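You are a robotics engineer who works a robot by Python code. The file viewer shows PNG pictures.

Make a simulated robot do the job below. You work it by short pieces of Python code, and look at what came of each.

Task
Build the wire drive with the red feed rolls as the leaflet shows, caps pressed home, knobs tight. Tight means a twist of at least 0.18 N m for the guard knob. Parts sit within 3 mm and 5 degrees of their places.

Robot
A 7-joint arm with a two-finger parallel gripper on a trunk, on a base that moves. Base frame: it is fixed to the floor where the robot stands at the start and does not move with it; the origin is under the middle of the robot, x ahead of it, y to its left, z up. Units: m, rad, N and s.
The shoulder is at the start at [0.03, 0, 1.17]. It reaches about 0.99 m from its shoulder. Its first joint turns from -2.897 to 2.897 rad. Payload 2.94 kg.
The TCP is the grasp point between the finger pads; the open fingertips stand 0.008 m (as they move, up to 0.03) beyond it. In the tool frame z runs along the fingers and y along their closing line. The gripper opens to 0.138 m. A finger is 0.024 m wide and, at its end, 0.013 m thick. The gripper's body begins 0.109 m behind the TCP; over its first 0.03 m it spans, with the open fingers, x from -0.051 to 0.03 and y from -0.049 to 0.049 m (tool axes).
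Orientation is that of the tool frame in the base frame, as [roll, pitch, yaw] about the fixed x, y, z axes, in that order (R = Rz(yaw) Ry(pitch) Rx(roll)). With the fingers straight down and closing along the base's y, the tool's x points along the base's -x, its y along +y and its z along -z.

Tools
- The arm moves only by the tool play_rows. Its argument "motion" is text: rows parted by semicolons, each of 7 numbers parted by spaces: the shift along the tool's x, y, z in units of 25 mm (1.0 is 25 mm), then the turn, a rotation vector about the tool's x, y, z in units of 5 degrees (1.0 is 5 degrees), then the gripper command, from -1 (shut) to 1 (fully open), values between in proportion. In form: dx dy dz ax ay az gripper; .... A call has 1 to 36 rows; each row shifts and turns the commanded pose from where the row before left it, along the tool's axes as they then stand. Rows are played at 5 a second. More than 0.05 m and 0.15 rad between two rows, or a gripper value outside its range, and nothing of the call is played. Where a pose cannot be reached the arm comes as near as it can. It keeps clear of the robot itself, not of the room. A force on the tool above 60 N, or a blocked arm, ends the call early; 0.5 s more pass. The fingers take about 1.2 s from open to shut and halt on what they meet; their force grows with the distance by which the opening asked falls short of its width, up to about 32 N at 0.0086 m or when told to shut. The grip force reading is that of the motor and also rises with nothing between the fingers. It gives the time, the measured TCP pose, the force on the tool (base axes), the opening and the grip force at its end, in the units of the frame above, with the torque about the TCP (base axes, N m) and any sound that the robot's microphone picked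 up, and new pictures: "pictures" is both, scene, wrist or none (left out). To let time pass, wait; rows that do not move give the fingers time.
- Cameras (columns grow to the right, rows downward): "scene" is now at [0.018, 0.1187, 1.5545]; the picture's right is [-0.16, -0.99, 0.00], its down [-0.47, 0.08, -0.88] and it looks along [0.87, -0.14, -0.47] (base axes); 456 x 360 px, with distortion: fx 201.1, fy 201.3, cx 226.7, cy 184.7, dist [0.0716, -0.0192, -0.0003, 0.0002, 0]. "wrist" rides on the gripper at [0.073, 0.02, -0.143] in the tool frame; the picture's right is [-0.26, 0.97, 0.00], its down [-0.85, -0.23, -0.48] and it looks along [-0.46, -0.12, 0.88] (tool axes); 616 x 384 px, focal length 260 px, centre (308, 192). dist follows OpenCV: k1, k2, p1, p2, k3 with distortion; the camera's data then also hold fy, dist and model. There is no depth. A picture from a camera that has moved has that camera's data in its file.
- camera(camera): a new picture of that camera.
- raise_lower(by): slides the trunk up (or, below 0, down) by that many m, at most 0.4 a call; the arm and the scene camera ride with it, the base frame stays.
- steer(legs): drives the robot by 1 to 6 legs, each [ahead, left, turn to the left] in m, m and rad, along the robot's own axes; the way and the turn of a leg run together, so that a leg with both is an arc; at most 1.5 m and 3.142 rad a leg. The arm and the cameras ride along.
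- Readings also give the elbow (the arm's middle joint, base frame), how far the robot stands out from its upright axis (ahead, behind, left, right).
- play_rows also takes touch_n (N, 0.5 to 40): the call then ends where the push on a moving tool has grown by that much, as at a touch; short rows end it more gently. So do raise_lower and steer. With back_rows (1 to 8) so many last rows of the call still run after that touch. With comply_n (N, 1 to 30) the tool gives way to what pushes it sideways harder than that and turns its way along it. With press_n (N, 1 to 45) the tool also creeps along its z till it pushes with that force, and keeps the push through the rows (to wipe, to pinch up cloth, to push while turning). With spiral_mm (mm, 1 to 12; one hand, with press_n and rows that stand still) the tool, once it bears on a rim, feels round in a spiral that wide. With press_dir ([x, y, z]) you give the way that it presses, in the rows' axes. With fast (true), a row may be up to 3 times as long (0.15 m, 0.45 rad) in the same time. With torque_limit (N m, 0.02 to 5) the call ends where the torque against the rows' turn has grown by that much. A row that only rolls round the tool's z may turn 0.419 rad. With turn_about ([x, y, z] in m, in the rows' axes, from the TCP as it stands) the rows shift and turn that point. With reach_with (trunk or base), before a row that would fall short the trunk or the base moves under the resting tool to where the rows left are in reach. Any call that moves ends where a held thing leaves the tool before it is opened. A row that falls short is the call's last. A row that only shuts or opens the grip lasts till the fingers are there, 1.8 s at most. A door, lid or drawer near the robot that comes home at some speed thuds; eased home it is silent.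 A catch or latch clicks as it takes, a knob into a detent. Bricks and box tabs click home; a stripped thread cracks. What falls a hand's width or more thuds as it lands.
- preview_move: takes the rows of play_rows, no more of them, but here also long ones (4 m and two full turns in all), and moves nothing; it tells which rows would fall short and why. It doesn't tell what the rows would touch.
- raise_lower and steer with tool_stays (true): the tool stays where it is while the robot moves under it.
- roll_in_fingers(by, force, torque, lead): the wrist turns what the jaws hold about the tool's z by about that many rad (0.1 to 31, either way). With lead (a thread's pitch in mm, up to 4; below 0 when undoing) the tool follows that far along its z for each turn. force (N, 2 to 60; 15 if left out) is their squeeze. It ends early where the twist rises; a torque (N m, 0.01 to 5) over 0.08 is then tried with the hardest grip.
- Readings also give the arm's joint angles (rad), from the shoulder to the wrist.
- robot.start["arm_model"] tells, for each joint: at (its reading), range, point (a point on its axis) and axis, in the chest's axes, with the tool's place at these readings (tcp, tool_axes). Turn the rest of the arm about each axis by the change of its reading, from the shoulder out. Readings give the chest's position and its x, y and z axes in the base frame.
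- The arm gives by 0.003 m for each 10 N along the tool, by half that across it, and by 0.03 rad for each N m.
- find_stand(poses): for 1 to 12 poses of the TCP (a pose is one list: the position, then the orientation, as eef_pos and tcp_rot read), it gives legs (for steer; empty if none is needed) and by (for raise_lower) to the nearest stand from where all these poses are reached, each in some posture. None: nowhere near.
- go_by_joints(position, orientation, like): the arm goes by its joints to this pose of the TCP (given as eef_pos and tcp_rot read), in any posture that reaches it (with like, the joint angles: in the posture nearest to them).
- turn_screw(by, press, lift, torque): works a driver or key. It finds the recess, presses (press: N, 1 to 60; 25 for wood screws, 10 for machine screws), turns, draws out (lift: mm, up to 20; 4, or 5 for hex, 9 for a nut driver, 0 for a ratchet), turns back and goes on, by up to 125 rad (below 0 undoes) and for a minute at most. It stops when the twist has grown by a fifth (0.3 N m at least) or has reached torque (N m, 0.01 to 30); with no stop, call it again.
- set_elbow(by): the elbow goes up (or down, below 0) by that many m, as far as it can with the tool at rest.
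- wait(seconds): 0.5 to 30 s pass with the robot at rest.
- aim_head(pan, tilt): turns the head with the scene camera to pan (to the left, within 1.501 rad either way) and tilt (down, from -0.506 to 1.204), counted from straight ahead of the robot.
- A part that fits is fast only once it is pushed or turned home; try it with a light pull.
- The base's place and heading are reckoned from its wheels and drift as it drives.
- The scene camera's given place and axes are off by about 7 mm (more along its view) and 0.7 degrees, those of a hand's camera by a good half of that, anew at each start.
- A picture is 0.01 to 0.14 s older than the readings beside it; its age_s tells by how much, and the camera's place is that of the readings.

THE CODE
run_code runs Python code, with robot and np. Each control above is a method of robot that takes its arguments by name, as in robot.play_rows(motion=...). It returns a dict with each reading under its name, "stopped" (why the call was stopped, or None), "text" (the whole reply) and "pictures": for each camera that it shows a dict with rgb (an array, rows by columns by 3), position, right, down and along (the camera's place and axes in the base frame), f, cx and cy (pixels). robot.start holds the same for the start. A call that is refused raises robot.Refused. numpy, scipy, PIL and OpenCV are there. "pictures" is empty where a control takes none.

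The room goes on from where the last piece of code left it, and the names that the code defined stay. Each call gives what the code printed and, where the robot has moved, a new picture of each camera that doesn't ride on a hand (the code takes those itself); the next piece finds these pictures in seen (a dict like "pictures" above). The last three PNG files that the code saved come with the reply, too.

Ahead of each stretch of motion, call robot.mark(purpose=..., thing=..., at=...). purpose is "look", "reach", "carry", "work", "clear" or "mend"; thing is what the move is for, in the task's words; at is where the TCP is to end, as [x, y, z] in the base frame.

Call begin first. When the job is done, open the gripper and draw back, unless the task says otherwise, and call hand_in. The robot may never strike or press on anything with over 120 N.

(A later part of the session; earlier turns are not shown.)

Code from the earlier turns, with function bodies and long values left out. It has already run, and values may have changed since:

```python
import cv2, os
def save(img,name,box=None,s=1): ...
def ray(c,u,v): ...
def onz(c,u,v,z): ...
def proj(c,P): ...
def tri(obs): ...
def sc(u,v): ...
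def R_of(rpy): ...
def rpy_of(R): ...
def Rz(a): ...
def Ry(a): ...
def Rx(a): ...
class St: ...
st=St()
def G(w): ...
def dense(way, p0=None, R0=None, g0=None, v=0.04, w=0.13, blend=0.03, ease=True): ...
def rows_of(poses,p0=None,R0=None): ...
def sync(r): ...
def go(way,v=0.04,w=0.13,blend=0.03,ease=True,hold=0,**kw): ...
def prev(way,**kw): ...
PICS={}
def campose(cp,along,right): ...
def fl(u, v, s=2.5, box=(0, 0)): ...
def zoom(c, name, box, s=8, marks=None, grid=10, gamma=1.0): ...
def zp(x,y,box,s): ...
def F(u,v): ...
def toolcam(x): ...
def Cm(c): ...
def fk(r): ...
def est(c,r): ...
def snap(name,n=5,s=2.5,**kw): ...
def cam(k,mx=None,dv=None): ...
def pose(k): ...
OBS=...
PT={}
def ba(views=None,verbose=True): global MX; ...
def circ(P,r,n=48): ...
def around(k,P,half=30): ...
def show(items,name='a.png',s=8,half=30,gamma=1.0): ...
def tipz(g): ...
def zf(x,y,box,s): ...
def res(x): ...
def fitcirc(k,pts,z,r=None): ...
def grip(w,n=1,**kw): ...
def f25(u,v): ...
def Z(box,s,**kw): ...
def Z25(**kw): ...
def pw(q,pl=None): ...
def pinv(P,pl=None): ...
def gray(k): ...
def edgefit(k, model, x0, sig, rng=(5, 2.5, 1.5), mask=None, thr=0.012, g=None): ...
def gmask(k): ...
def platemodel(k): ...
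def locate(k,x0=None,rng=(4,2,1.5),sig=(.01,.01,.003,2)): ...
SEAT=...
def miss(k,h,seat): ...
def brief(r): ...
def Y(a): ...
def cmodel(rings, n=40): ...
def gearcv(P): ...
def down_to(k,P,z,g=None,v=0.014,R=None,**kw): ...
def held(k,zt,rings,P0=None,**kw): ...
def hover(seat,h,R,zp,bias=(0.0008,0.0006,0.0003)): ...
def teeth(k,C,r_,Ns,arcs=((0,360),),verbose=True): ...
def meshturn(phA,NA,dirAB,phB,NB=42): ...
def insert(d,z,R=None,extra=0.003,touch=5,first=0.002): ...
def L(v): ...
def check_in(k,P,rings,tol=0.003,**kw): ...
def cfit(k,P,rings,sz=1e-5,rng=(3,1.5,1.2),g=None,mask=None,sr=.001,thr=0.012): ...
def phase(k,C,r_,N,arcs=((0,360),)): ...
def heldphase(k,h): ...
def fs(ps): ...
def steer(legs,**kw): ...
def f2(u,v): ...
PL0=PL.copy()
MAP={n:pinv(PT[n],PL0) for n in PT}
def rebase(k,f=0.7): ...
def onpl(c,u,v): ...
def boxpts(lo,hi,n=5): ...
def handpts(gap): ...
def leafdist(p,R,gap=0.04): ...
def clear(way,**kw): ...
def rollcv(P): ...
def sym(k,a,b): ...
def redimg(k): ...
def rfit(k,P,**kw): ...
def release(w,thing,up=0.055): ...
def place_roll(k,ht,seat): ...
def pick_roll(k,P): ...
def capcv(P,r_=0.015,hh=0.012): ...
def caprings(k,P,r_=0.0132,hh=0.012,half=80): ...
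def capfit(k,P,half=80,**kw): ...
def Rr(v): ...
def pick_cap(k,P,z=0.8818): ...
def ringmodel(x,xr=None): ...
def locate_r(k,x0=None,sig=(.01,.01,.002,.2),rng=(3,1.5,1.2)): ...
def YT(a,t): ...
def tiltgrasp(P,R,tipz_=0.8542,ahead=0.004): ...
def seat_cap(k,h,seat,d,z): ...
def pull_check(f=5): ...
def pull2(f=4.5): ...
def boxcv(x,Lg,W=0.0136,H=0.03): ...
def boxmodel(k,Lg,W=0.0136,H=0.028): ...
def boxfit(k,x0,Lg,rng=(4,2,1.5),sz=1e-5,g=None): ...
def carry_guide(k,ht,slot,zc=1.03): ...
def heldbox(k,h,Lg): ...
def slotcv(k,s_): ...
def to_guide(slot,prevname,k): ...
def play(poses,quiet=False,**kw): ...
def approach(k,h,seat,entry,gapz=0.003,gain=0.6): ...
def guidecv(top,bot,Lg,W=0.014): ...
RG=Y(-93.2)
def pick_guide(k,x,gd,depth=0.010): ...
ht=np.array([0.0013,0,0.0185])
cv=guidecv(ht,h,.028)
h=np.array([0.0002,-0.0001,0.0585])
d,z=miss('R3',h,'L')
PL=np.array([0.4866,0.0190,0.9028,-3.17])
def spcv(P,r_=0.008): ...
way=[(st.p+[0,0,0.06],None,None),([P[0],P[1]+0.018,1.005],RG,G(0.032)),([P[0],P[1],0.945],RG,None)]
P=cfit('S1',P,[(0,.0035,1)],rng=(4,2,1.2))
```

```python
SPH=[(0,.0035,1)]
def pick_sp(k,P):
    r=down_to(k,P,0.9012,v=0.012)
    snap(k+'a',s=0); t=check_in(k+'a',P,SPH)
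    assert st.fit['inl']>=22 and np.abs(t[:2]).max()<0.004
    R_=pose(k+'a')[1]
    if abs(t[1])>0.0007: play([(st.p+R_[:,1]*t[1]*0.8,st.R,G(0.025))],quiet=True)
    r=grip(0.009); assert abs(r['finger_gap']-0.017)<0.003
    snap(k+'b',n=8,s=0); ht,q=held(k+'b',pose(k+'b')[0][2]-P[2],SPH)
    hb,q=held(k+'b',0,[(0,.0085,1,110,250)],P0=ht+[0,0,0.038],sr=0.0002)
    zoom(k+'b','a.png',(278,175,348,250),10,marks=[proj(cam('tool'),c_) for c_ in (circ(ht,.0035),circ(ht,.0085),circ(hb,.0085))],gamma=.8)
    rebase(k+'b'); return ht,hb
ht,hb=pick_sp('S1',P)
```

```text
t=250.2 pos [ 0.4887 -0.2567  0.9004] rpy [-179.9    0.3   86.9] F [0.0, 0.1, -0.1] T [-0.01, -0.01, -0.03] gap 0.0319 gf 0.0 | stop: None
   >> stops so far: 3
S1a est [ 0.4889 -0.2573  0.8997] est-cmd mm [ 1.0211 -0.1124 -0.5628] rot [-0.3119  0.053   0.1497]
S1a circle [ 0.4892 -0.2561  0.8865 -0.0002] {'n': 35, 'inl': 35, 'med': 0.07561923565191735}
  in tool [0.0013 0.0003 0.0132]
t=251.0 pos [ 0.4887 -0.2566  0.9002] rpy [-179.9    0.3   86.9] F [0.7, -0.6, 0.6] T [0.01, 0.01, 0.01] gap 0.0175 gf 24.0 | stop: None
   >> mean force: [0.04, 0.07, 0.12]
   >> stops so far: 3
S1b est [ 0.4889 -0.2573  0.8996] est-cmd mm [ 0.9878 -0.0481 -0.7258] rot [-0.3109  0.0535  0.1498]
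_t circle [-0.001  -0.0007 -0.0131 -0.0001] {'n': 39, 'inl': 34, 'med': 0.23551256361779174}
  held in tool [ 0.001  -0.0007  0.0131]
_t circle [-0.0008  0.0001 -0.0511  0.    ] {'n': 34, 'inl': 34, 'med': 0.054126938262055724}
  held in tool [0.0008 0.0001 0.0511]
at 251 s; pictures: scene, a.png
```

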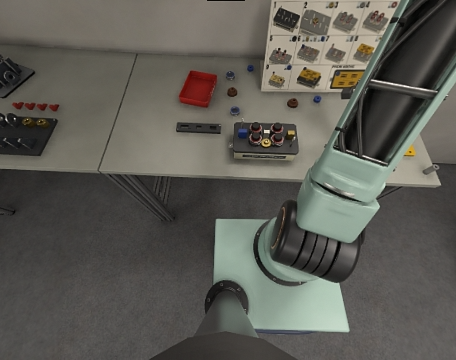

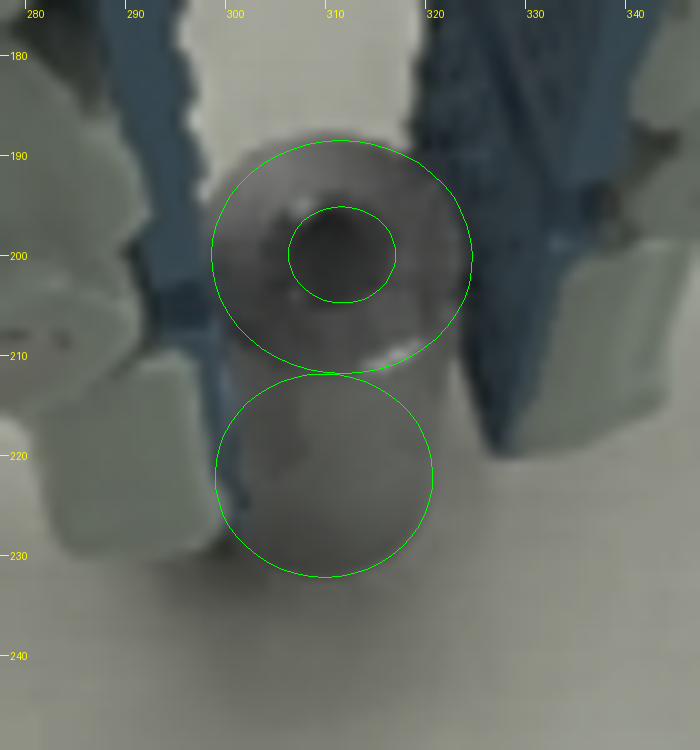

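```python
def carry_sp(k,h,seat):
    Rp=Y(-90+PL[3]); tgt=hover(seat,h,Rp,0.0505+0.017,bias=(0,0,0))
    robot.mark(purpose='carry',thing='spacer',at=L([tgt[0],tgt[1],0.954]))
    p0=st.p.copy(); u=(tgt-p0)*[1,1,0]; u/=np.linalg.norm(u)
    way=[(p0+[0,0,0.06],None,None),([*(p0+u*0.05)[:2],1.035],Rp,None),([*(tgt-u*0.004)[:2],1.04],Rp,None),(tgt,Rp,None)]
    go(way,v=0.036,blend=0.012)
    snap(k,s=0); d,z=approach(k,h,seat,0.0505,gain=0.7)
    pl=PICS[k+'c']['pl']; S=pw([*SEAT[seat],0],pl); p_,R_=pose(k+'c')
    show([(k_,pose(k_)[0]-[0,0,.05],[circ(pw([*SEAT[seat],0],PICS[k_]['pl']),.003),circ(pose(k_)[0]+pose(k_)[1]@h,.0085)]) for k_ in (k,k+'c')],s=8,half=45,gamma=.7)
    return d,z
h=np.array([0.0008,0,0.0511])
d,z=carry_sp('S2',h,'stR')
```

```text
t=253.4 pos [ 0.4465 -0.0608  1.0221] rpy [180.    0.1  86.9] F [0.1, 0.0, -0.4] T [0.03, -0.02, 0.01] gap 0.0175 gf 23.6 | stop: None
   >> stops so far: 3
S2 est [ 0.4469 -0.0614  1.0213] est-cmd mm [ 0.4987  0.2614 -0.1495] rot [-0.1079 -0.1097  0.105 ]
S2 plate [ 0.4862  0.0194  0.9028 -3.1389] d mm [-0.42  0.38  0.03] {'n': 139, 'inl': 129, 'med': 0.09359342738401367}
  miss (target-held) mm [-0.97  0.19] held point above plate mm 67.3 tilt deg [ 0.11 -0.11]
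S2c est [ 0.4455 -0.0616  1.0076] est-cmd mm [-0.1883 -0.0505  0.0489] rot [-0.0702 -0.0582  0.084 ]
S2c plate [ 0.4858  0.0189  0.9025 -3.1695] d mm [-0.76 -0.11 -0.28] {'n': 131, 'inl': 122, 'med': 0.10623700959040273}
  miss (target-held) mm [ 0.05 -0.13] held point above plate mm 54.0 tilt deg [ 0.06 -0.07]
at 254 s; pictures: scene, a.png
```

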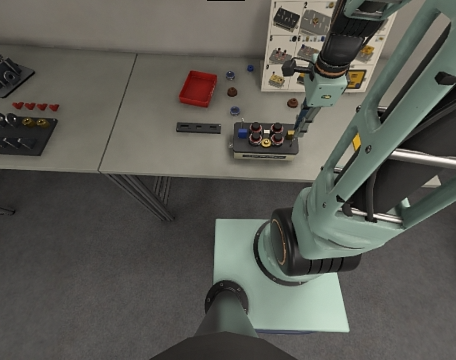

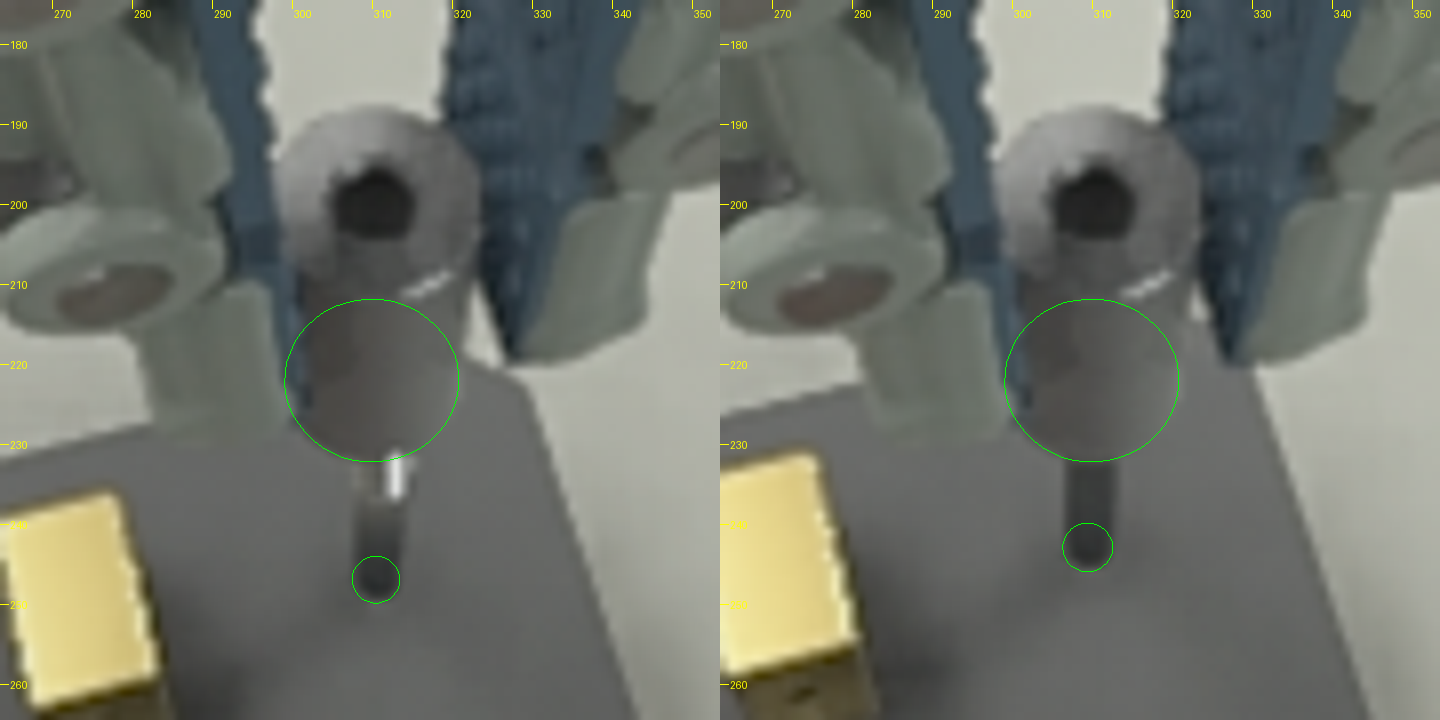

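```python
SEAT['stR']=(-0.036,-0.082);SEAT['stL']=(0.0358,0.082)
r=insert(d*0.7+[-0.0002,0,0],z,None,touch=7,first=0.001,extra=0.003)
snap('S3',s=0); d,z=miss('S3',h,'stR')
zoom('S3','a.png',(225,155,385,285),6,gamma=.8)
```

```text
t=258.1 pos [ 0.4477 -0.0606  0.9552] rpy [179.9   0.1  86.9] F [-0.2, 0.7, 0.3] T [0.0, 0.04, 0.0] gap 0.0175 gf 24.1 | stop: stopped in row 15: the force on the tool changed by as much as was asked; the commanded pose now lies on the row's line, as far along as the tool got
   >> stops so far: 3
S3 est [ 0.4462 -0.0616  0.9544] est-cmd mm [ 0.6837  0.0287 -0.4007] rot [-0.0841 -0.148   0.1226]
S3 plate [ 0.4861  0.0187  0.9025 -3.1505] d mm [-0.5  -0.32 -0.28] {'n': 120, 'inl': 106, 'med': 0.1100461267882698}
  miss (target-held) mm [-0.75 -0.31] held point above plate mm 0.8 tilt deg [ 0.15 -0.08]
at 258 s; pictures: scene, a.png
```

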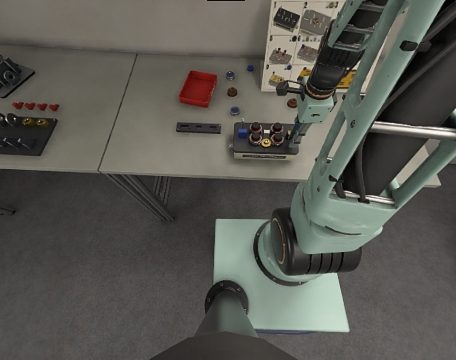

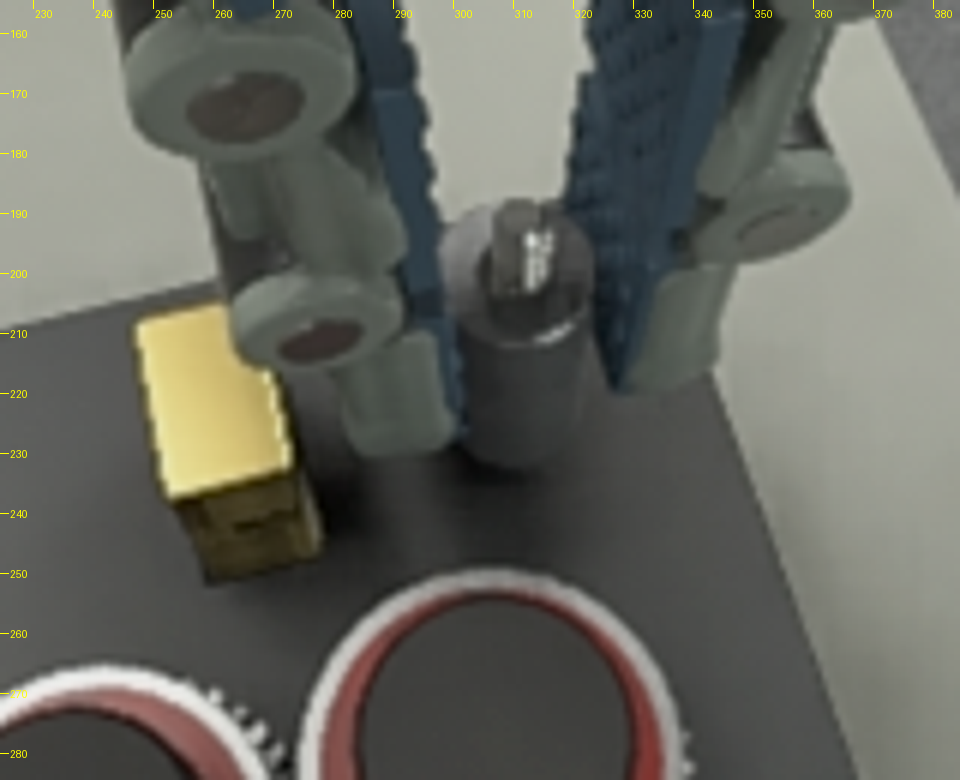

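```python
release(0.023,'spacer')
P=pw(pinv([0.3750,-0.5105,0.8865],PL0)); P[2]=0.8865
robot.mark(purpose='reach',thing='spacer',at=L([*P[:2],0.901]))
way=[(st.p+[0,0,0.055],None,None),([P[0]+0.003,P[1]+0.02,1.0],RG,G(0.034)),([P[0],P[1],0.945],RG,None)]
r=go(way,v=0.042,blend=0.016)
snap('T1',s=2)
P=cfit('T1',P,SPH,rng=(4,2,1.2))
show([('T1',P,spcv(P,.0085))],s=6,half=45)
```

```text
t=262.2 pos [ 0.37   -0.5124  0.9434] rpy [-179.9   -0.2   86.7] F [-0.2, 0.0, -0.1] T [-0.03, 0.0, 0.01] gap 0.0348 gf 0.1 | stop: None
   >> stops so far: 3
T1 est [ 0.3688 -0.5132  0.9434] est-cmd mm [-1.0082 -0.3642 -1.5924] rot [ 0.2543  0.0547 -0.0594]
T1 circle [ 0.372  -0.5103  0.8865 -0.0002] {'n': 40, 'inl': 40, 'med': 0.0792263776615568}
at 262 s; pictures: scene, T1.png, a.png
```

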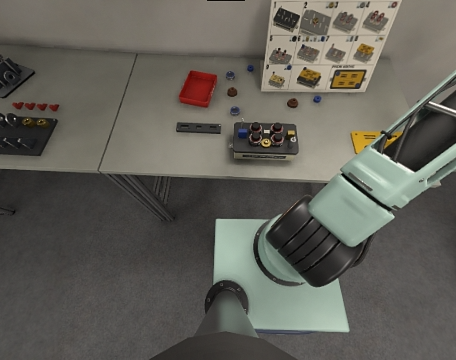

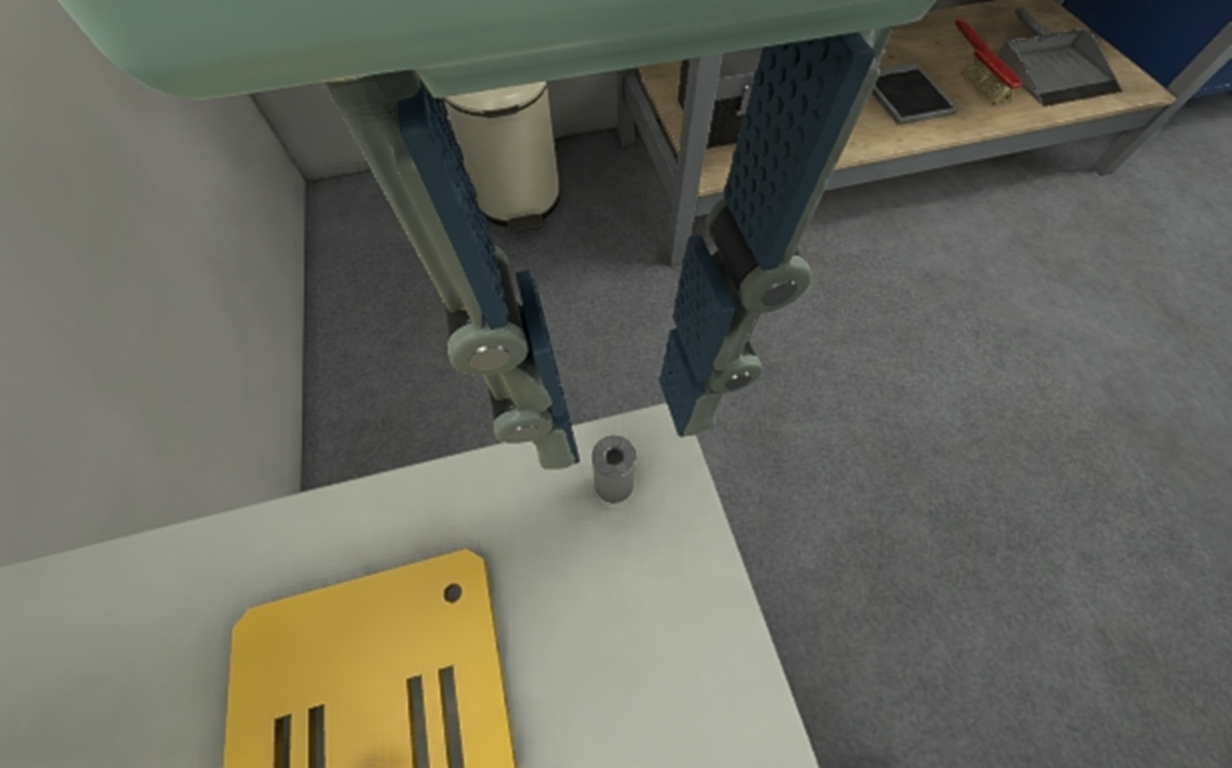

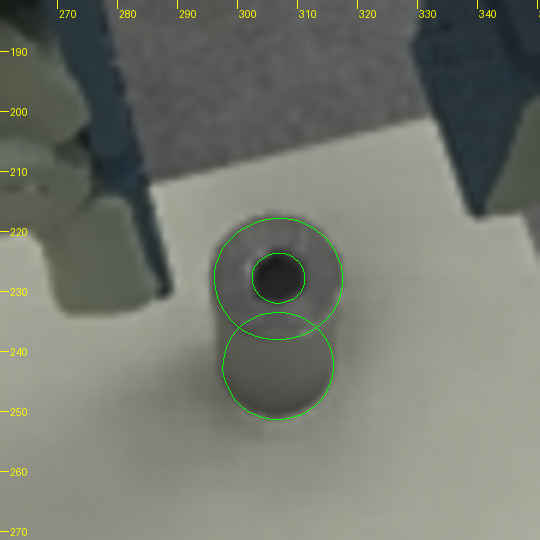

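```python
ht,hb=pick_sp('T1',P)
assert np.abs(hb[:2]-ht[:2]).max()<0.0015
zoom('T1b','b.png',(278,175,348,250),7,marks=[proj(cam('tool'),c_) for c_ in (circ(ht,.0035),circ(ht,.0085),circ(hb,.0085))],gamma=.8)
h=hb.copy()
d,z=carry_sp('T2',h,'stL')
```

```text
t=263.6 pos [ 0.3734 -0.5093  0.9017] rpy [180.   -0.1  86.9] F [-0.5, -0.2, -0.1] T [-0.03, 0.04, 0.03] gap 0.0348 gf 0.0 | stop: None
   >> stops so far: 3
T1a est [ 0.3734 -0.5103  0.9012] est-cmd mm [ 0.447  -0.4052 -1.5429] rot [ 0.148  -0.0004 -0.0644]
T1a circle [ 0.3729 -0.5098  0.8865 -0.0002] {'n': 39, 'inl': 39, 'med': 0.08144688129723032}
  in tool [ 0.0004 -0.0006  0.0148]
t=264.3 pos [ 0.3733 -0.5093  0.9017] rpy [180.   -0.1  86.9] F [0.6, 0.4, 0.7] T [0.05, -0.02, 0.01] gap 0.0181 gf 22.7 | stop: None
   >> mean force: [0.24, -0.2, -0.18]
   >> stops so far: 3
T1b est [ 0.3734 -0.5103  0.9012] est-cmd mm [ 0.3857 -0.3976 -1.5938] rot [ 0.1484 -0.0024 -0.065 ]
_t circle [ 0.0003  0.0002 -0.0147  0.0006] {'n': 34, 'inl': 34, 'med': 0.12502885337329323}
  held in tool [-0.0003  0.0002  0.0147]
_t circle [ 0.0006 -0.0001 -0.0527  0.0003] {'n': 40, 'inl': 40, 'med': 0.049418754885197425}
  held in tool [-0.0006 -0.0001  0.0527]
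t=269.2 pos [0.5288 0.1008 1.0224] rpy [180.   -0.1  86.9] F [0.1, 0.9, -0.9] T [0.02, -0.02, 0.01] gap 0.0181 gf 23.5 | stop: None
   >> stops so far: 3
T2 est [0.5278 0.1003 1.0218] est-cmd mm [ 0.8271  0.862  -1.1991] rot [ 0.1674 -0.0104 -0.0205]
T2 plate [ 0.4863  0.0187  0.9027 -3.112 ] d mm [-0.32 -0.32 -0.13] {'n': 149, 'inl': 140, 'med': 0.07870620111394601}
  miss (target-held) mm [-1.23 -1.3 ] held point above plate mm 66.4 tilt deg [0.01 0.17]
T2c est [0.5258 0.0984 1.0084] est-cmd mm [-0.2925 -0.123  -1.6767] rot [ 0.1317  0.027  -0.0441]
T2c plate [ 0.4858  0.0183  0.9028 -3.1254] d mm [-0.82 -0.71  0.03] {'n': 142, 'inl': 133, 'med': 0.08842850231018734}
  miss (target-held) mm [0.3  0.23] held point above plate mm 52.9 tilt deg [-0.03  0.13]
at 270 s; pictures: scene, b.png, a.png
```

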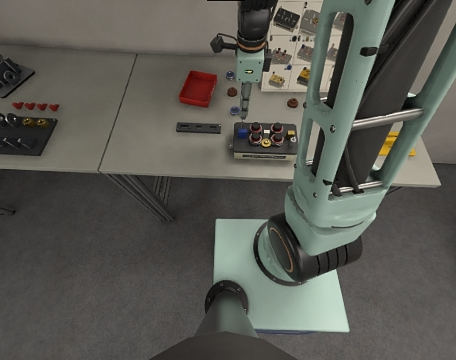

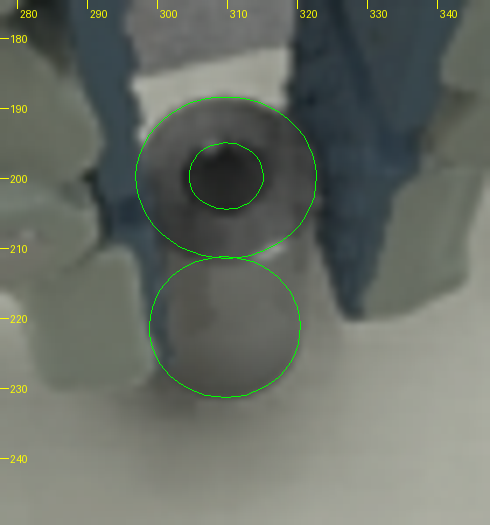

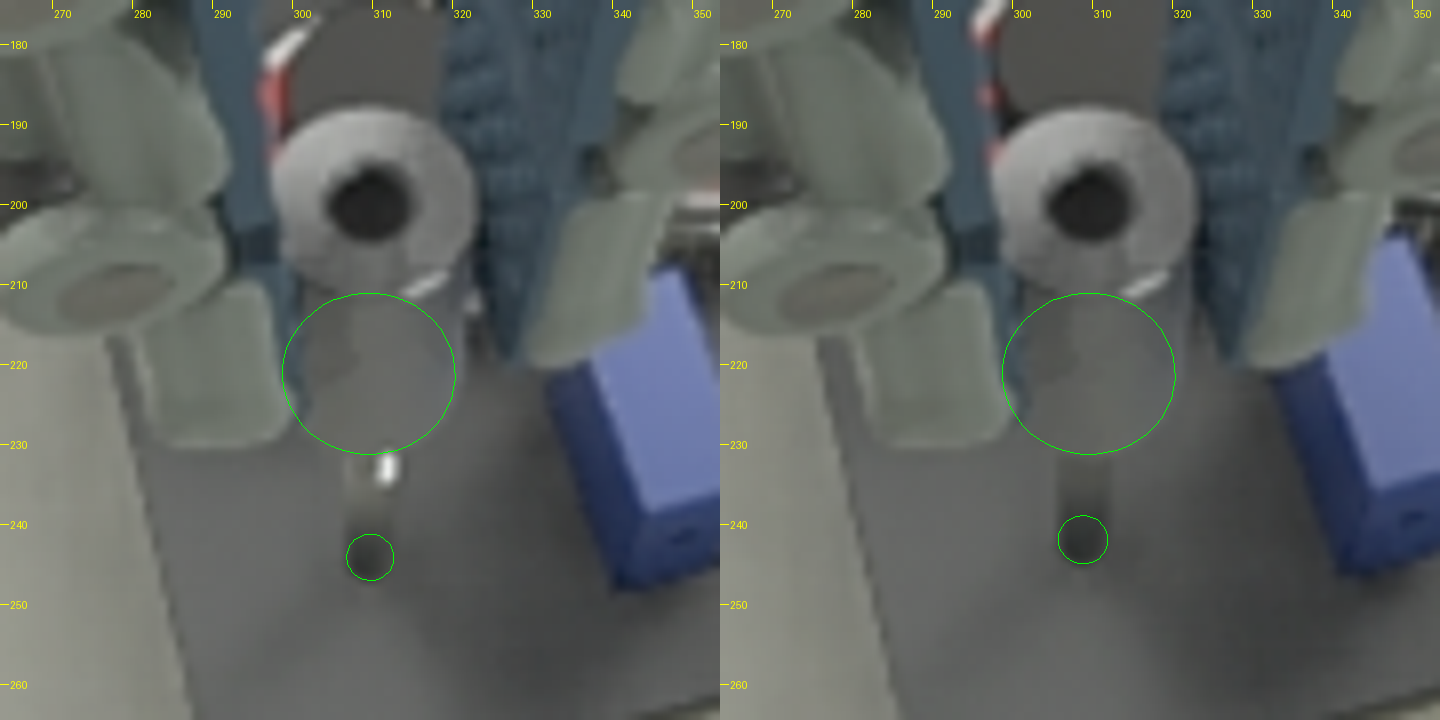

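```python
r=insert(d*0.7,z,None,touch=7,first=0.001,extra=0.003)
snap('T3',s=0); d,z=miss('T3',h,'stL')
zoom('T3','a.png',(245,155,405,285),5,gamma=.8)
hA3=Z((310,0),5,TFL=(778,409),TFR=(1066,341),TBL=(745,358),TBR=(1030,303),bFL=(725,497))
hD1={k:f2(*v) for k,v in dict(TFL=(1138,492),TBL=(1106,462)).items()}
zoom('A2','b.png',(380,80,580,205),7)
zoom('S1','c.png',(225,55,345,215),7)
```

```text
t=273.5 pos [0.5273 0.1007 0.9578] rpy [180.   -0.2  86.9] F [2.0, 3.3, 1.2] T [0.04, -0.06, 0.0] gap 0.0177 gf 23.3 | stop: stopped in row 14: the force on the tool changed by as much as was asked; the commanded pose now lies on the row's line, as far along as the tool got
   >> stops so far: 3
T3 est [0.5271 0.0997 0.9571] est-cmd mm [ 0.7865  1.0193 -0.3147] rot [ 0.2309 -0.0773 -0.0785]
T3 plate [ 0.487   0.0191  0.9031 -3.1517] d mm [0.37 0.06 0.33] {'n': 142, 'inl': 132, 'med': 0.0559329348401106}
  miss (target-held) mm [ 0.14 -0.41] held point above plate mm 1.3 tilt deg [0.08 0.23]
at 274 s; pictures: scene, a.png, b.png, c.png
```

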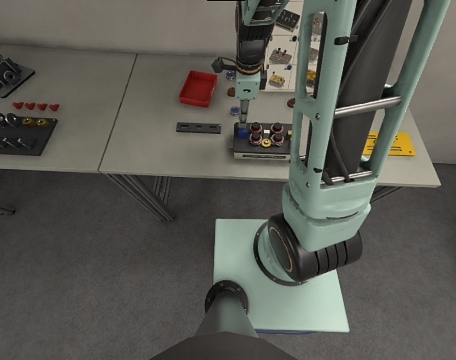

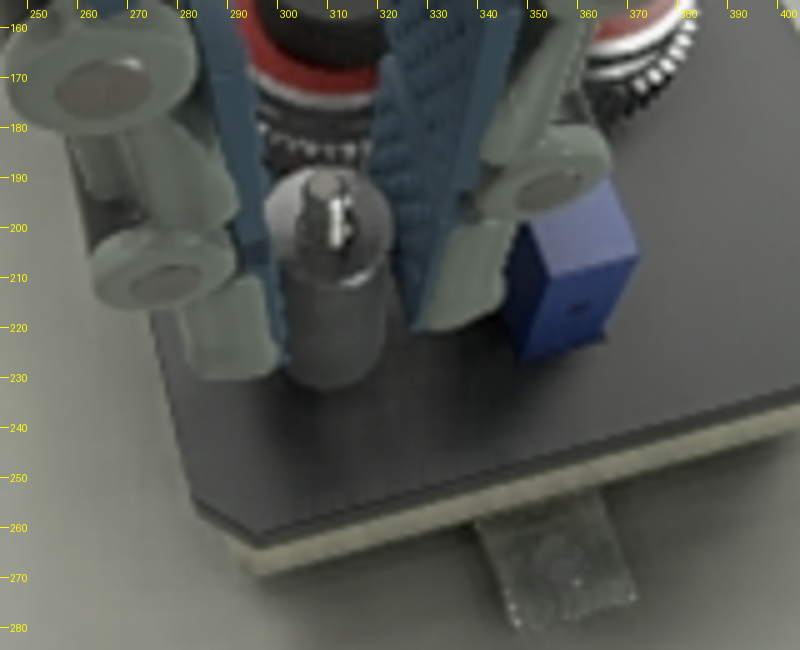

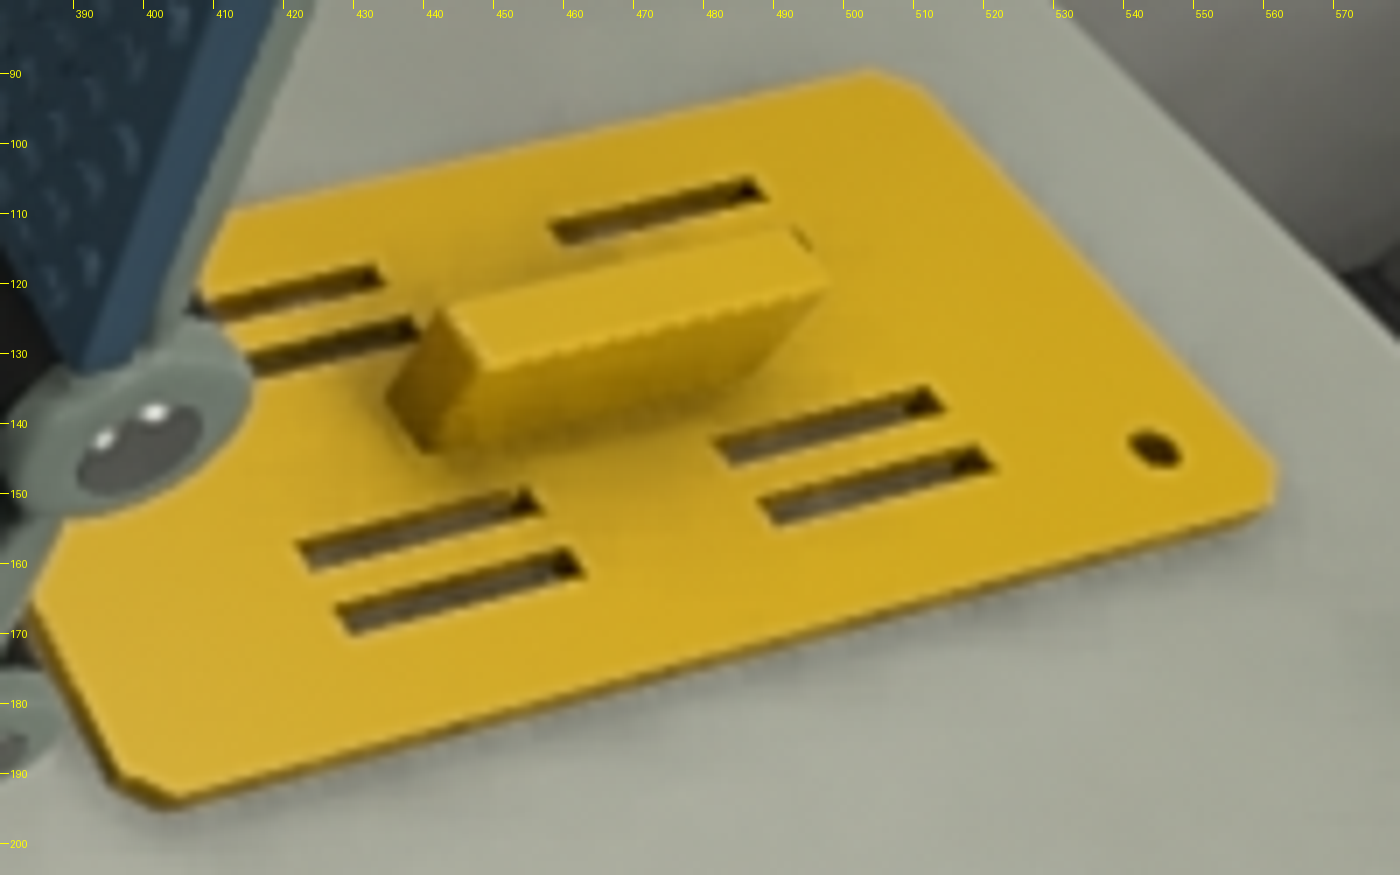

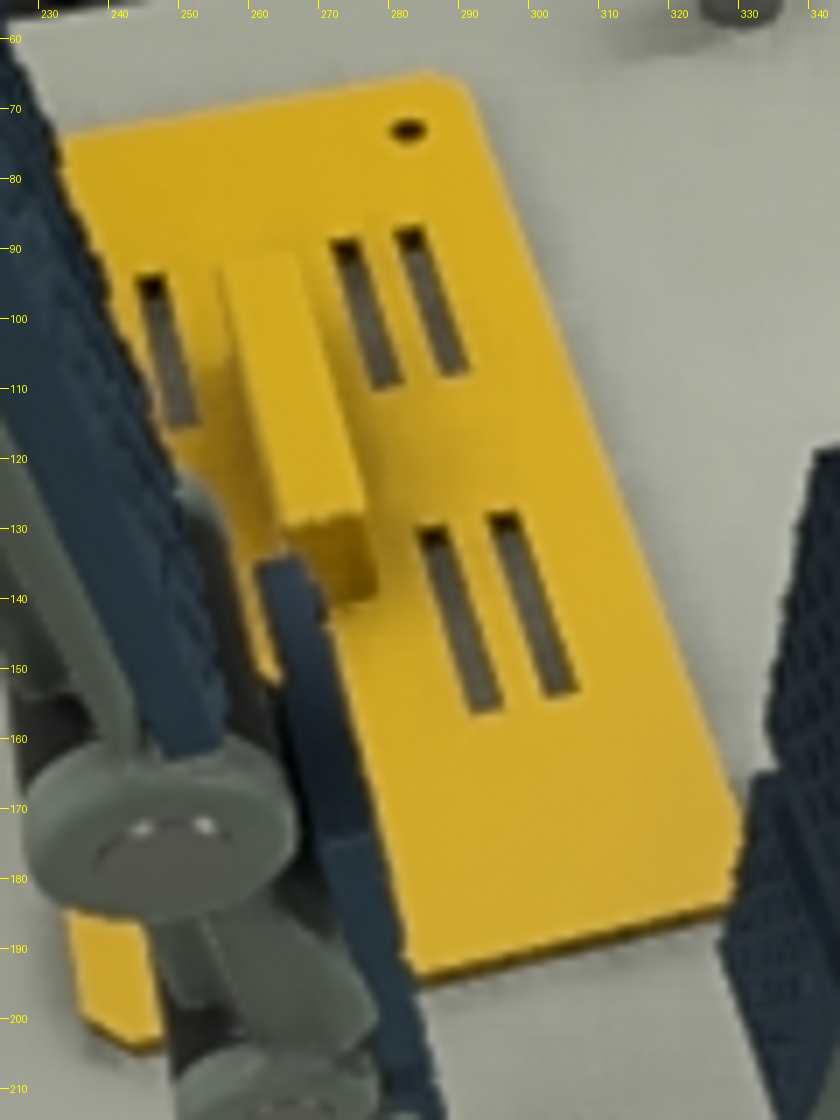

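```python
hA2=Z((380,80),7,TFL=(483,372),TFR=(832,281),TBL=(440,306),bFL=(425,452))
for n in hA2: print(n,tri([(cam('A2'),*F(*hA2[n])),(cam('A3'),*F(*hA3[n]))]))
print('holes',tri([(cam('D1'),*F(*f2(921,491))),(cam('A4'),*F(*OBS['A4']['gh1'])),(cam('B1'),*F(*OBS['B1']['gh1']))]),tri([(cam('T1'),*F(*f2(453,593))),(cam('S1'),*F(*zf(408,130,(225,55),7)))]))
Gc=pw(pinv([0.4938,-0.4035,0.853],PL0)); print(Gc)
release(0.023,'spacer')
robot.mark(purpose='reach',thing='guard',at=L([*Gc[:2],0.888]))
way=[(st.p+[0,0,0.055],None,None),([Gc[0],Gc[1]+0.02,1.005],RG,G(0.034)),([Gc[0],Gc[1],0.935],RG,None)]
r=go(way,v=0.042,blend=0.016)
snap('U1',s=2.5)
```

```text
TFL (array([ 0.4884, -0.3729,  0.8755]), [2.4630210125120614e-05, 2.4630210125115685e-05])
TFR (array([ 0.4865, -0.4309,  0.8768]), [6.16784543472631e-05, 6.167845434708384e-05])
TBL (array([ 0.4999, -0.3724,  0.8775]), [0.0003557314438599036, 0.0003557314438600675])
bFL (array([ 0.4904, -0.3759,  0.8537]), [0.00021830697246589127, 0.0002183069724657778])
holes (array([ 0.5334, -0.3222,  0.8546]), [0.0005720216038429699, 0.0004849677164621976, 0.00023459766776916626]) (array([ 0.4494, -0.4862,  0.8548]), [0.00034281008894505383, 0.0003428100889452398])
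[ 0.4896 -0.4068  0.8533]
t=278.1 pos [ 0.4899 -0.407   0.9364] rpy [180.    0.3  86.8] F [-0.4, 0.8, 0.0] T [0.02, 0.02, 0.0] gap 0.0325 gf 0.0 | stop: None
   >> stops so far: 3
U1 est [ 0.489  -0.4077  0.9354] est-cmd mm [-0.5618 -0.8097  0.4432] rot [-0.2168 -0.0478  0.0568]
at 278 s; pictures: scene, U1.png
```

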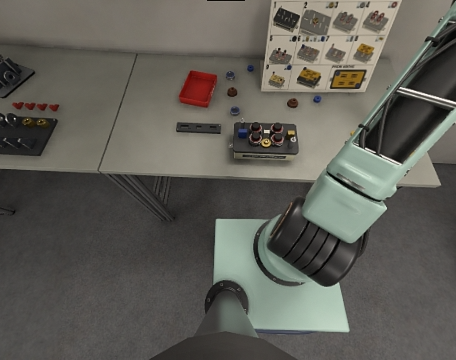

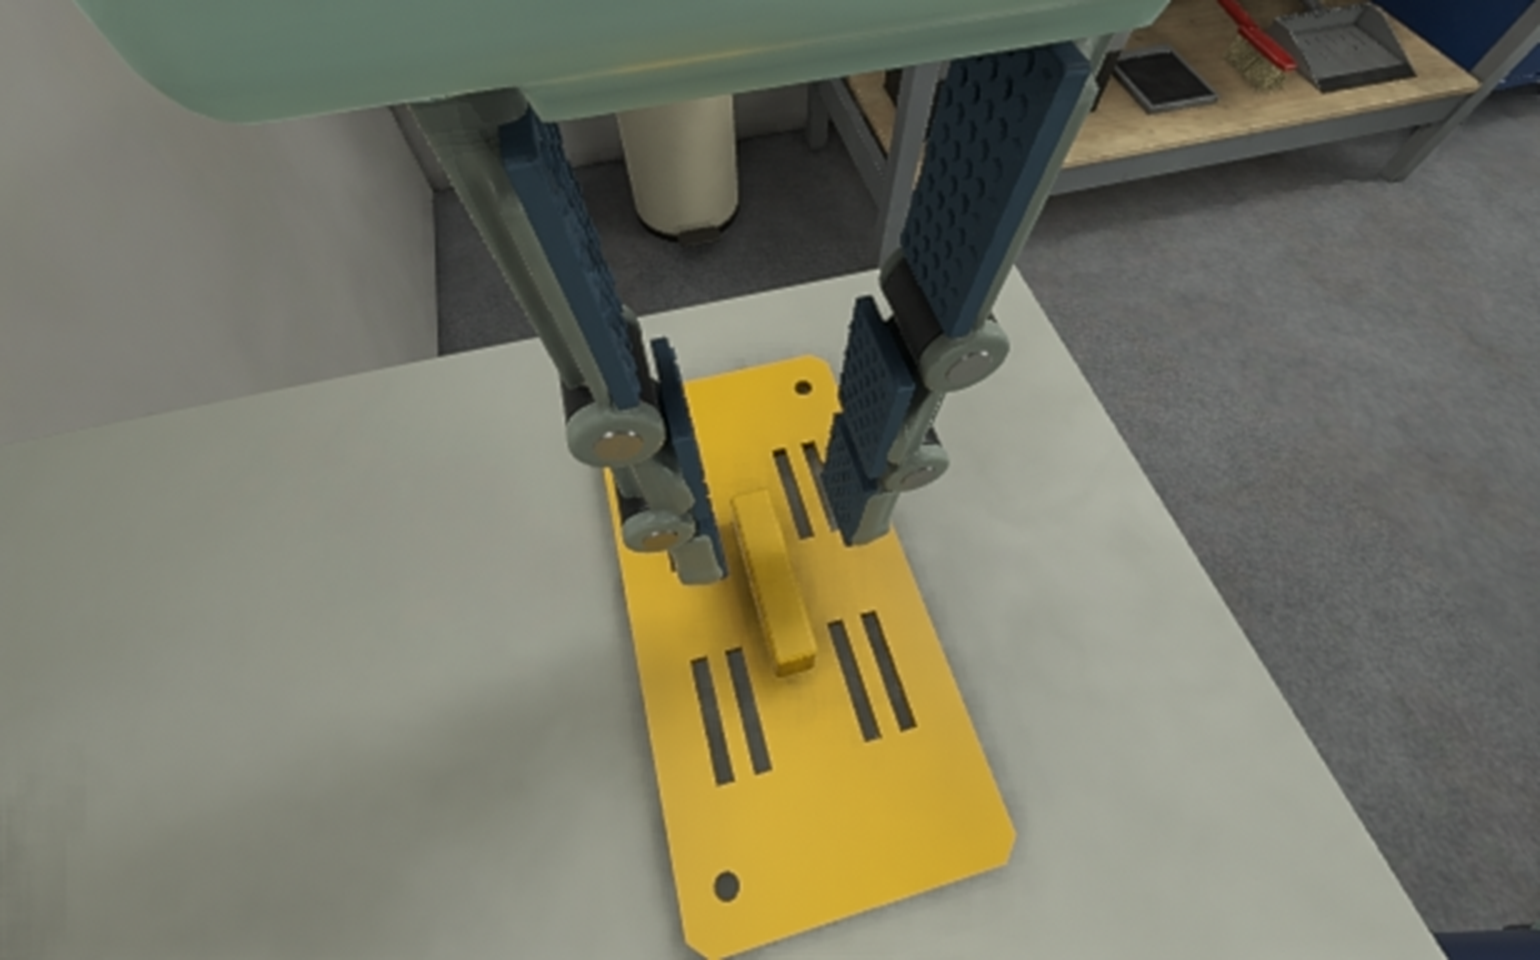

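```python
zg=0.8535
def yel(k):
    a=PICS[k]['rgb'].astype(float); return (a[...,0]-a[...,2])/255*0.6
H1=cfit('U1',onz(cam('U1'),*F(*f25(727,886)),zg),[(0,.004,1)],g=yel('U1'));H2=cfit('U1',onz(cam('U1'),*F(*f25(803,387)),zg),[(0,.004,1)],g=yel('U1'))
u=H1-H2; print(np.linalg.norm(u),np.hypot(.072,.164),(H1+H2)/2)
GX=np.array([*((H1+H2)/2),np.degrees(np.arctan2(u[1],u[0])-np.arctan2(.164,.072))]);print(GX)
for q in [(685,942),(1005,866),(1017,835),(810,354),(826,362),(692,658),(707,656),(718,786),(734,782),(726,650),(755,774),(828,622),(864,741),(862,612),(917,727),(773,450),(815,536)]: print(q,np.round(pinv(onz(cam('U1'),*F(*f25(*q)),zg),GX)*1000,1))
for q in [(734,493),(766,487),(777,663),(815,653)]: print('handle',np.round(pinv(onz(cam('U1'),*F(*f25(*q)),0.8765),GX)*1000,1))
```

```text
U1 circle [ 0.5306 -0.3266  0.8535 -0.0005] {'n': 40, 'inl': 40, 'med': 0.025182173112487126}
U1 circle [ 0.4503 -0.4867  0.8535 -0.001 ] {'n': 40, 'inl': 40, 'med': 0.12149218402785061}
0.17911724974988671 0.1791089054179049 [ 0.4905 -0.4067  0.8535]
[ 0.4905 -0.4067  0.8535 -2.9296]
(685, 942) [50.2 91.8  0. ]
(1005, 866) [-43.3  98.5   0. ]
(1017, 835) [-50.2  92.2   0. ]
(810, 354) [-44.2 -98.5   0. ]
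(826, 362) [-49.5 -92.5   0. ]
(692, 658) [32.1 15.7  0. ]
(707, 656) [27.1 16.4  0. ]
(718, 786) [32.5 56.   0. ]
(734, 782) [27.5 56.2  0. ]
(726, 650) [20.4 16.1  0. ]
(755, 774) [20.7 55.7  0. ]
(828, 622) [-15.7  16.    0. ]
(864, 741) [-15.   55.6   0. ]
(862, 612) [-28.2  15.8   0. ]
(917, 727) [-32.7  56.1   0. ]
(773, 450) [-15.9 -55.9   0. ]
(815, 536) [-20.9 -16.    0. ]
handle [  5.4 -29.3  23. ]
handle [ -5.8 -28.7  23. ]
handle [ 6.6 29.9 23. ]
handle [-5.2 30.1 23. ]
at 278 s; pictures: none, as the robot has not moved
```

```python
GOUT=[(.05,.0922),(.0437,.0985),(-.0437,.0985),(-.05,.0922),(-.05,-.0922),(-.0437,-.0985),(.0437,-.0985),(.05,-.0922)]
def gpts():
    P=[];T=[];S=[]
    def add(a,b,sg):
        a=np.array(a);b=np.array(b);Ln=np.linalg.norm(b-a);t=(b-a)/Ln;m=max(int(Ln/0.003),1)
        for f in (np.arange(m)+1)/(m+1): P.append([*(a+f*(b-a)),0]);T.append([*t,0]);S.append(sg)
    for i in range(8): add(GOUT[i],GOUT[(i+1)%8],-1)
    for sx in(1,-1):
        for sy in(1,-1):
            for xc in(.018,.030):
                x_,y_=sx*xc,sy*.036; C=[(x_+.0025,y_+.02),(x_-.0025,y_+.02),(x_-.0025,y_-.02),(x_+.0025,y_-.02)]
                for i in range(4): add(C[i],C[(i+1)%4],1)
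    for s_ in(1,-1):
        for a in np.radians(np.arange(0,360,15)): P.append([s_*.036+.0035*np.cos(a),s_*.082+.0035*np.sin(a),0]);T.append([-np.sin(a),np.cos(a),0]);S.append(1)
    return np.array(P),np.array(T),np.array(S)
GP_,GT_,GS_=gpts()
def gR(x): return Rz(x[3])@Rx(x[4])@Ry(x[5])
def gmodel(x,xr=None): R=gR(x); return GP_@R.T+x[:3],GT_@R.T,GS_
def gfit(k,x0,sig=(.003,.003,.001,1,.3,.3),rng=(3,1.5,1.2)):
    a=PICS[k]['rgb'].astype(float); y=yel(k)
    m=cv2.dilate((((a[...,1]-a[...,0])>3)).astype(np.uint8),np.ones((7,7),np.uint8))>0
    m=cv2.dilate(cv2.morphologyEx(((a[...,1]-a[...,0])>0.075*a[...,1]+1).astype(np.uint8),cv2.MORPH_OPEN,np.ones((3,3),np.uint8)),np.ones((7,7),np.uint8))>0
    x,i=edgefit(k,gmodel,np.array(x0),np.array(sig),rng=rng,g=y,mask=m,thr=0.02); PICS[k]['gpts']=i['pts']
    print(k,'guard',x,{a:b for a,b in i.items() if a!='pts'}); return x
gx=gfit('U1',[*GX,0,0])
Rg=Y(-90+gx[3]); rebase('U1',0.5)
r=down_to('U1',gx,0.8885,v=0.012,R=Rg,g=G(0.026))
snap('U2',s=0); gx2=gfit('U2',gx); p_,R_=pose('U2'); t=R_.T@(gx2[:3]-p_); print(t)
assert np.abs(t[:2]).max()<0.003
r=grip(0.002)
snap('U3',s=0); gx3=gfit('U3',gx2); p_,R_=pose('U3'); print(R_.T@(gx3[:3]-p_))
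zoom('U3','a.png',(150,90,470,384),4,marks=list(PICS['U3']['gpts']))
```

```text
U1 guard [ 0.4907 -0.4071  0.853  -2.8875  0.246   0.2718] {'n': 339, 'inl': 321, 'med': 0.165801187284405}
t=279.7 pos [ 0.4916 -0.4053  0.8903] rpy [-179.9    0.1   87.3] F [0.7, 0.9, -0.2] T [-0.03, -0.02, 0.01] gap 0.0259 gf 0.0 | stop: None
   >> stops so far: 3
U2 est [ 0.491  -0.4065  0.8892] est-cmd mm [0.0059 0.2439 0.9232] rot [-0.0644  0.1186  0.1806]
U2 guard [ 0.4907 -0.4065  0.8533 -2.8663  0.2761  0.477 ] {'n': 313, 'inl': 275, 'med': 0.19520494381578637}
[-0.     -0.0002  0.0359]
t=280.5 pos [ 0.4915 -0.4053  0.8902] rpy [-179.9    0.1   87.3] F [-0.6, -1.3, -0.3] T [-0.03, -0.05, -0.03] gap 0.0141 gf 31.5 | stop: None
   >> mean force: [-0.2, 0.33, -0.06]
   >> stops so far: 3
U3 est [ 0.4911 -0.4066  0.8892] est-cmd mm [0.153  0.1367 0.8846] rot [-0.0799  0.0594  0.1931]
U3 guard [ 0.4911 -0.4066  0.8534 -2.8508  0.2698  0.5376] {'n': 294, 'inl': 256, 'med': 0.1564390350127986}
[0.     0.0001 0.0358]
at 281 s; pictures: scene, a.png
```

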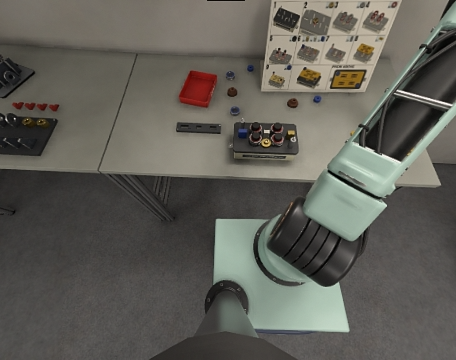

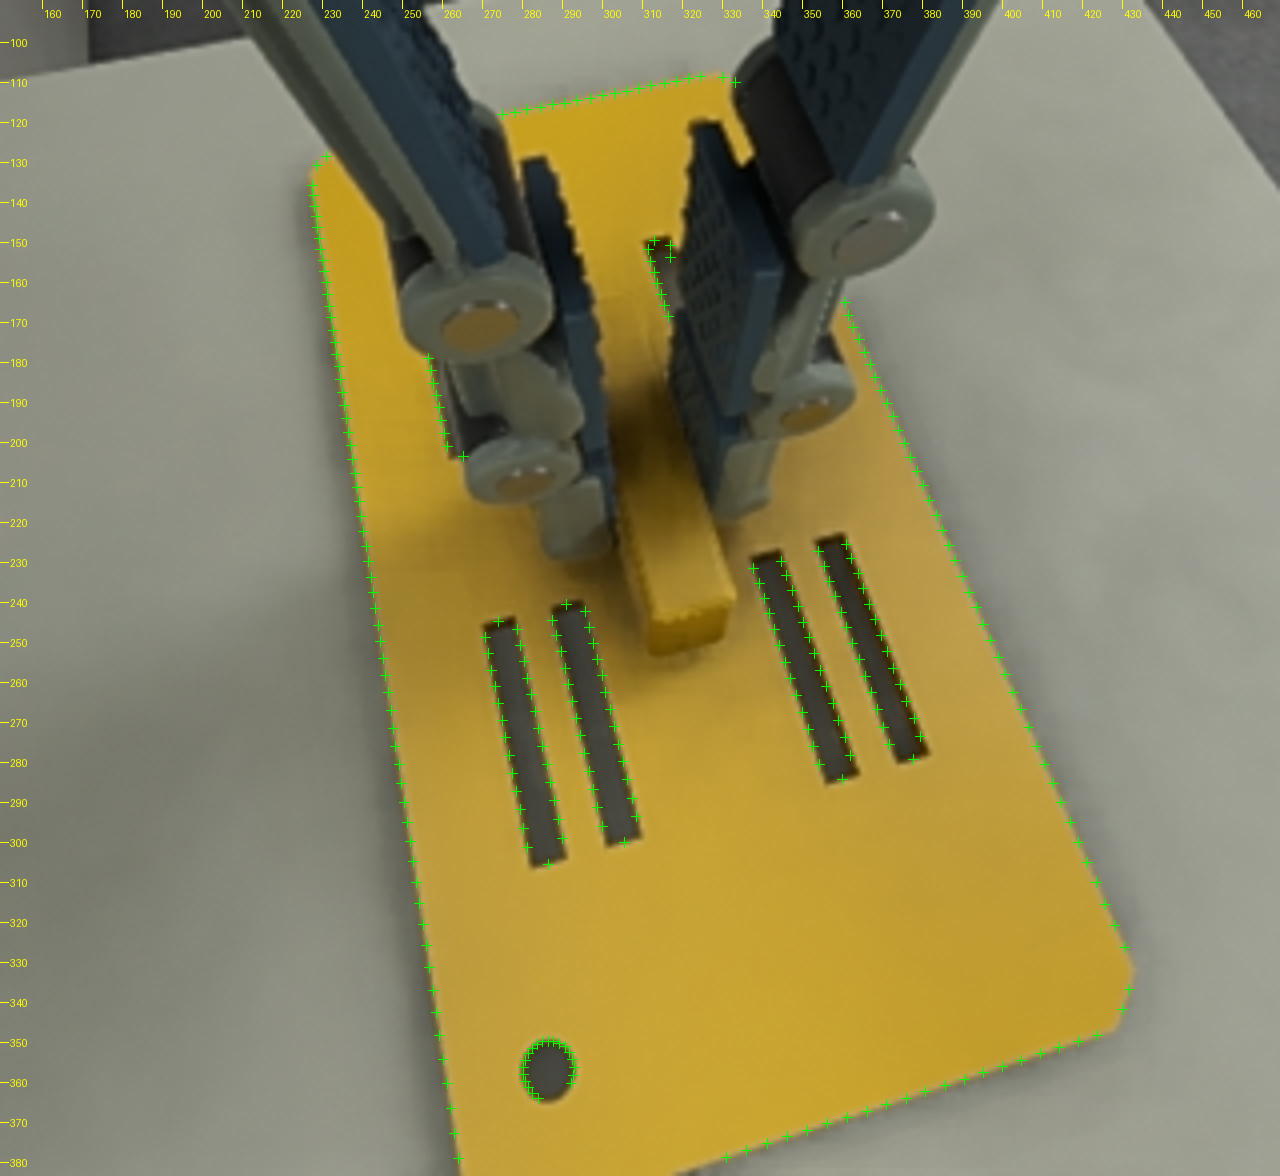

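```python
p_,R_=pose('U3'); hG=R_.T@(gx3[:3]-p_); yawoff=gx3[3]-np.degrees(np.arctan2(-R_[1,0],-R_[0,0])); print(yawoff)
rebase('U3'); PL=np.array([0.4863,0.0188,0.9028,-3.15])
Rp=Rz(PL[3]-gx3[3])@R_; tgt=pw([0,0,0.0505+0.014+0.005])-Rp@hG
robot.mark(purpose='carry',thing='guard',at=L([tgt[0],tgt[1],0.982]))
p0=st.p.copy()
way=[(p0+[0,0,0.07],None,None),([p0[0],p0[1]+0.05,1.025],Rp,None),([tgt[0],tgt[1]-0.004,1.028],Rp,None),(tgt,Rp,None)]
r=go(way,v=0.034,blend=0.012)
snap('U4',s=2.5)
p_,R_=pose('U4'); g0=np.array([*(p_+R_@hG),PL[3],0.27,0.5]); gx4=gfit('U4',g0); print(R_.T@(gx4[:3]-p_))
```

```text
89.84363462320864
t=284.6 pos [0.4894 0.022  1.0077] rpy [179.9  -0.2  86.7] F [-1.3, -0.3, -1.3] T [0.04, 0.02, 0.0] gap 0.0141 gf 31.7 | stop: None
   >> stops so far: 3
U4 est [0.4886 0.0213 1.0069] est-cmd mm [ 2.3407  2.4353 -1.2495] rot [ 0.2824 -0.1391 -0.1846]
U4 guard [ 0.4886  0.0216  0.9711 -3.3266  0.4397  0.0358] {'n': 290, 'inl': 266, 'med': 0.14809119563826745}
[ 0.0002 -0.0001  0.0358]
at 285 s; pictures: scene, U4.png
```

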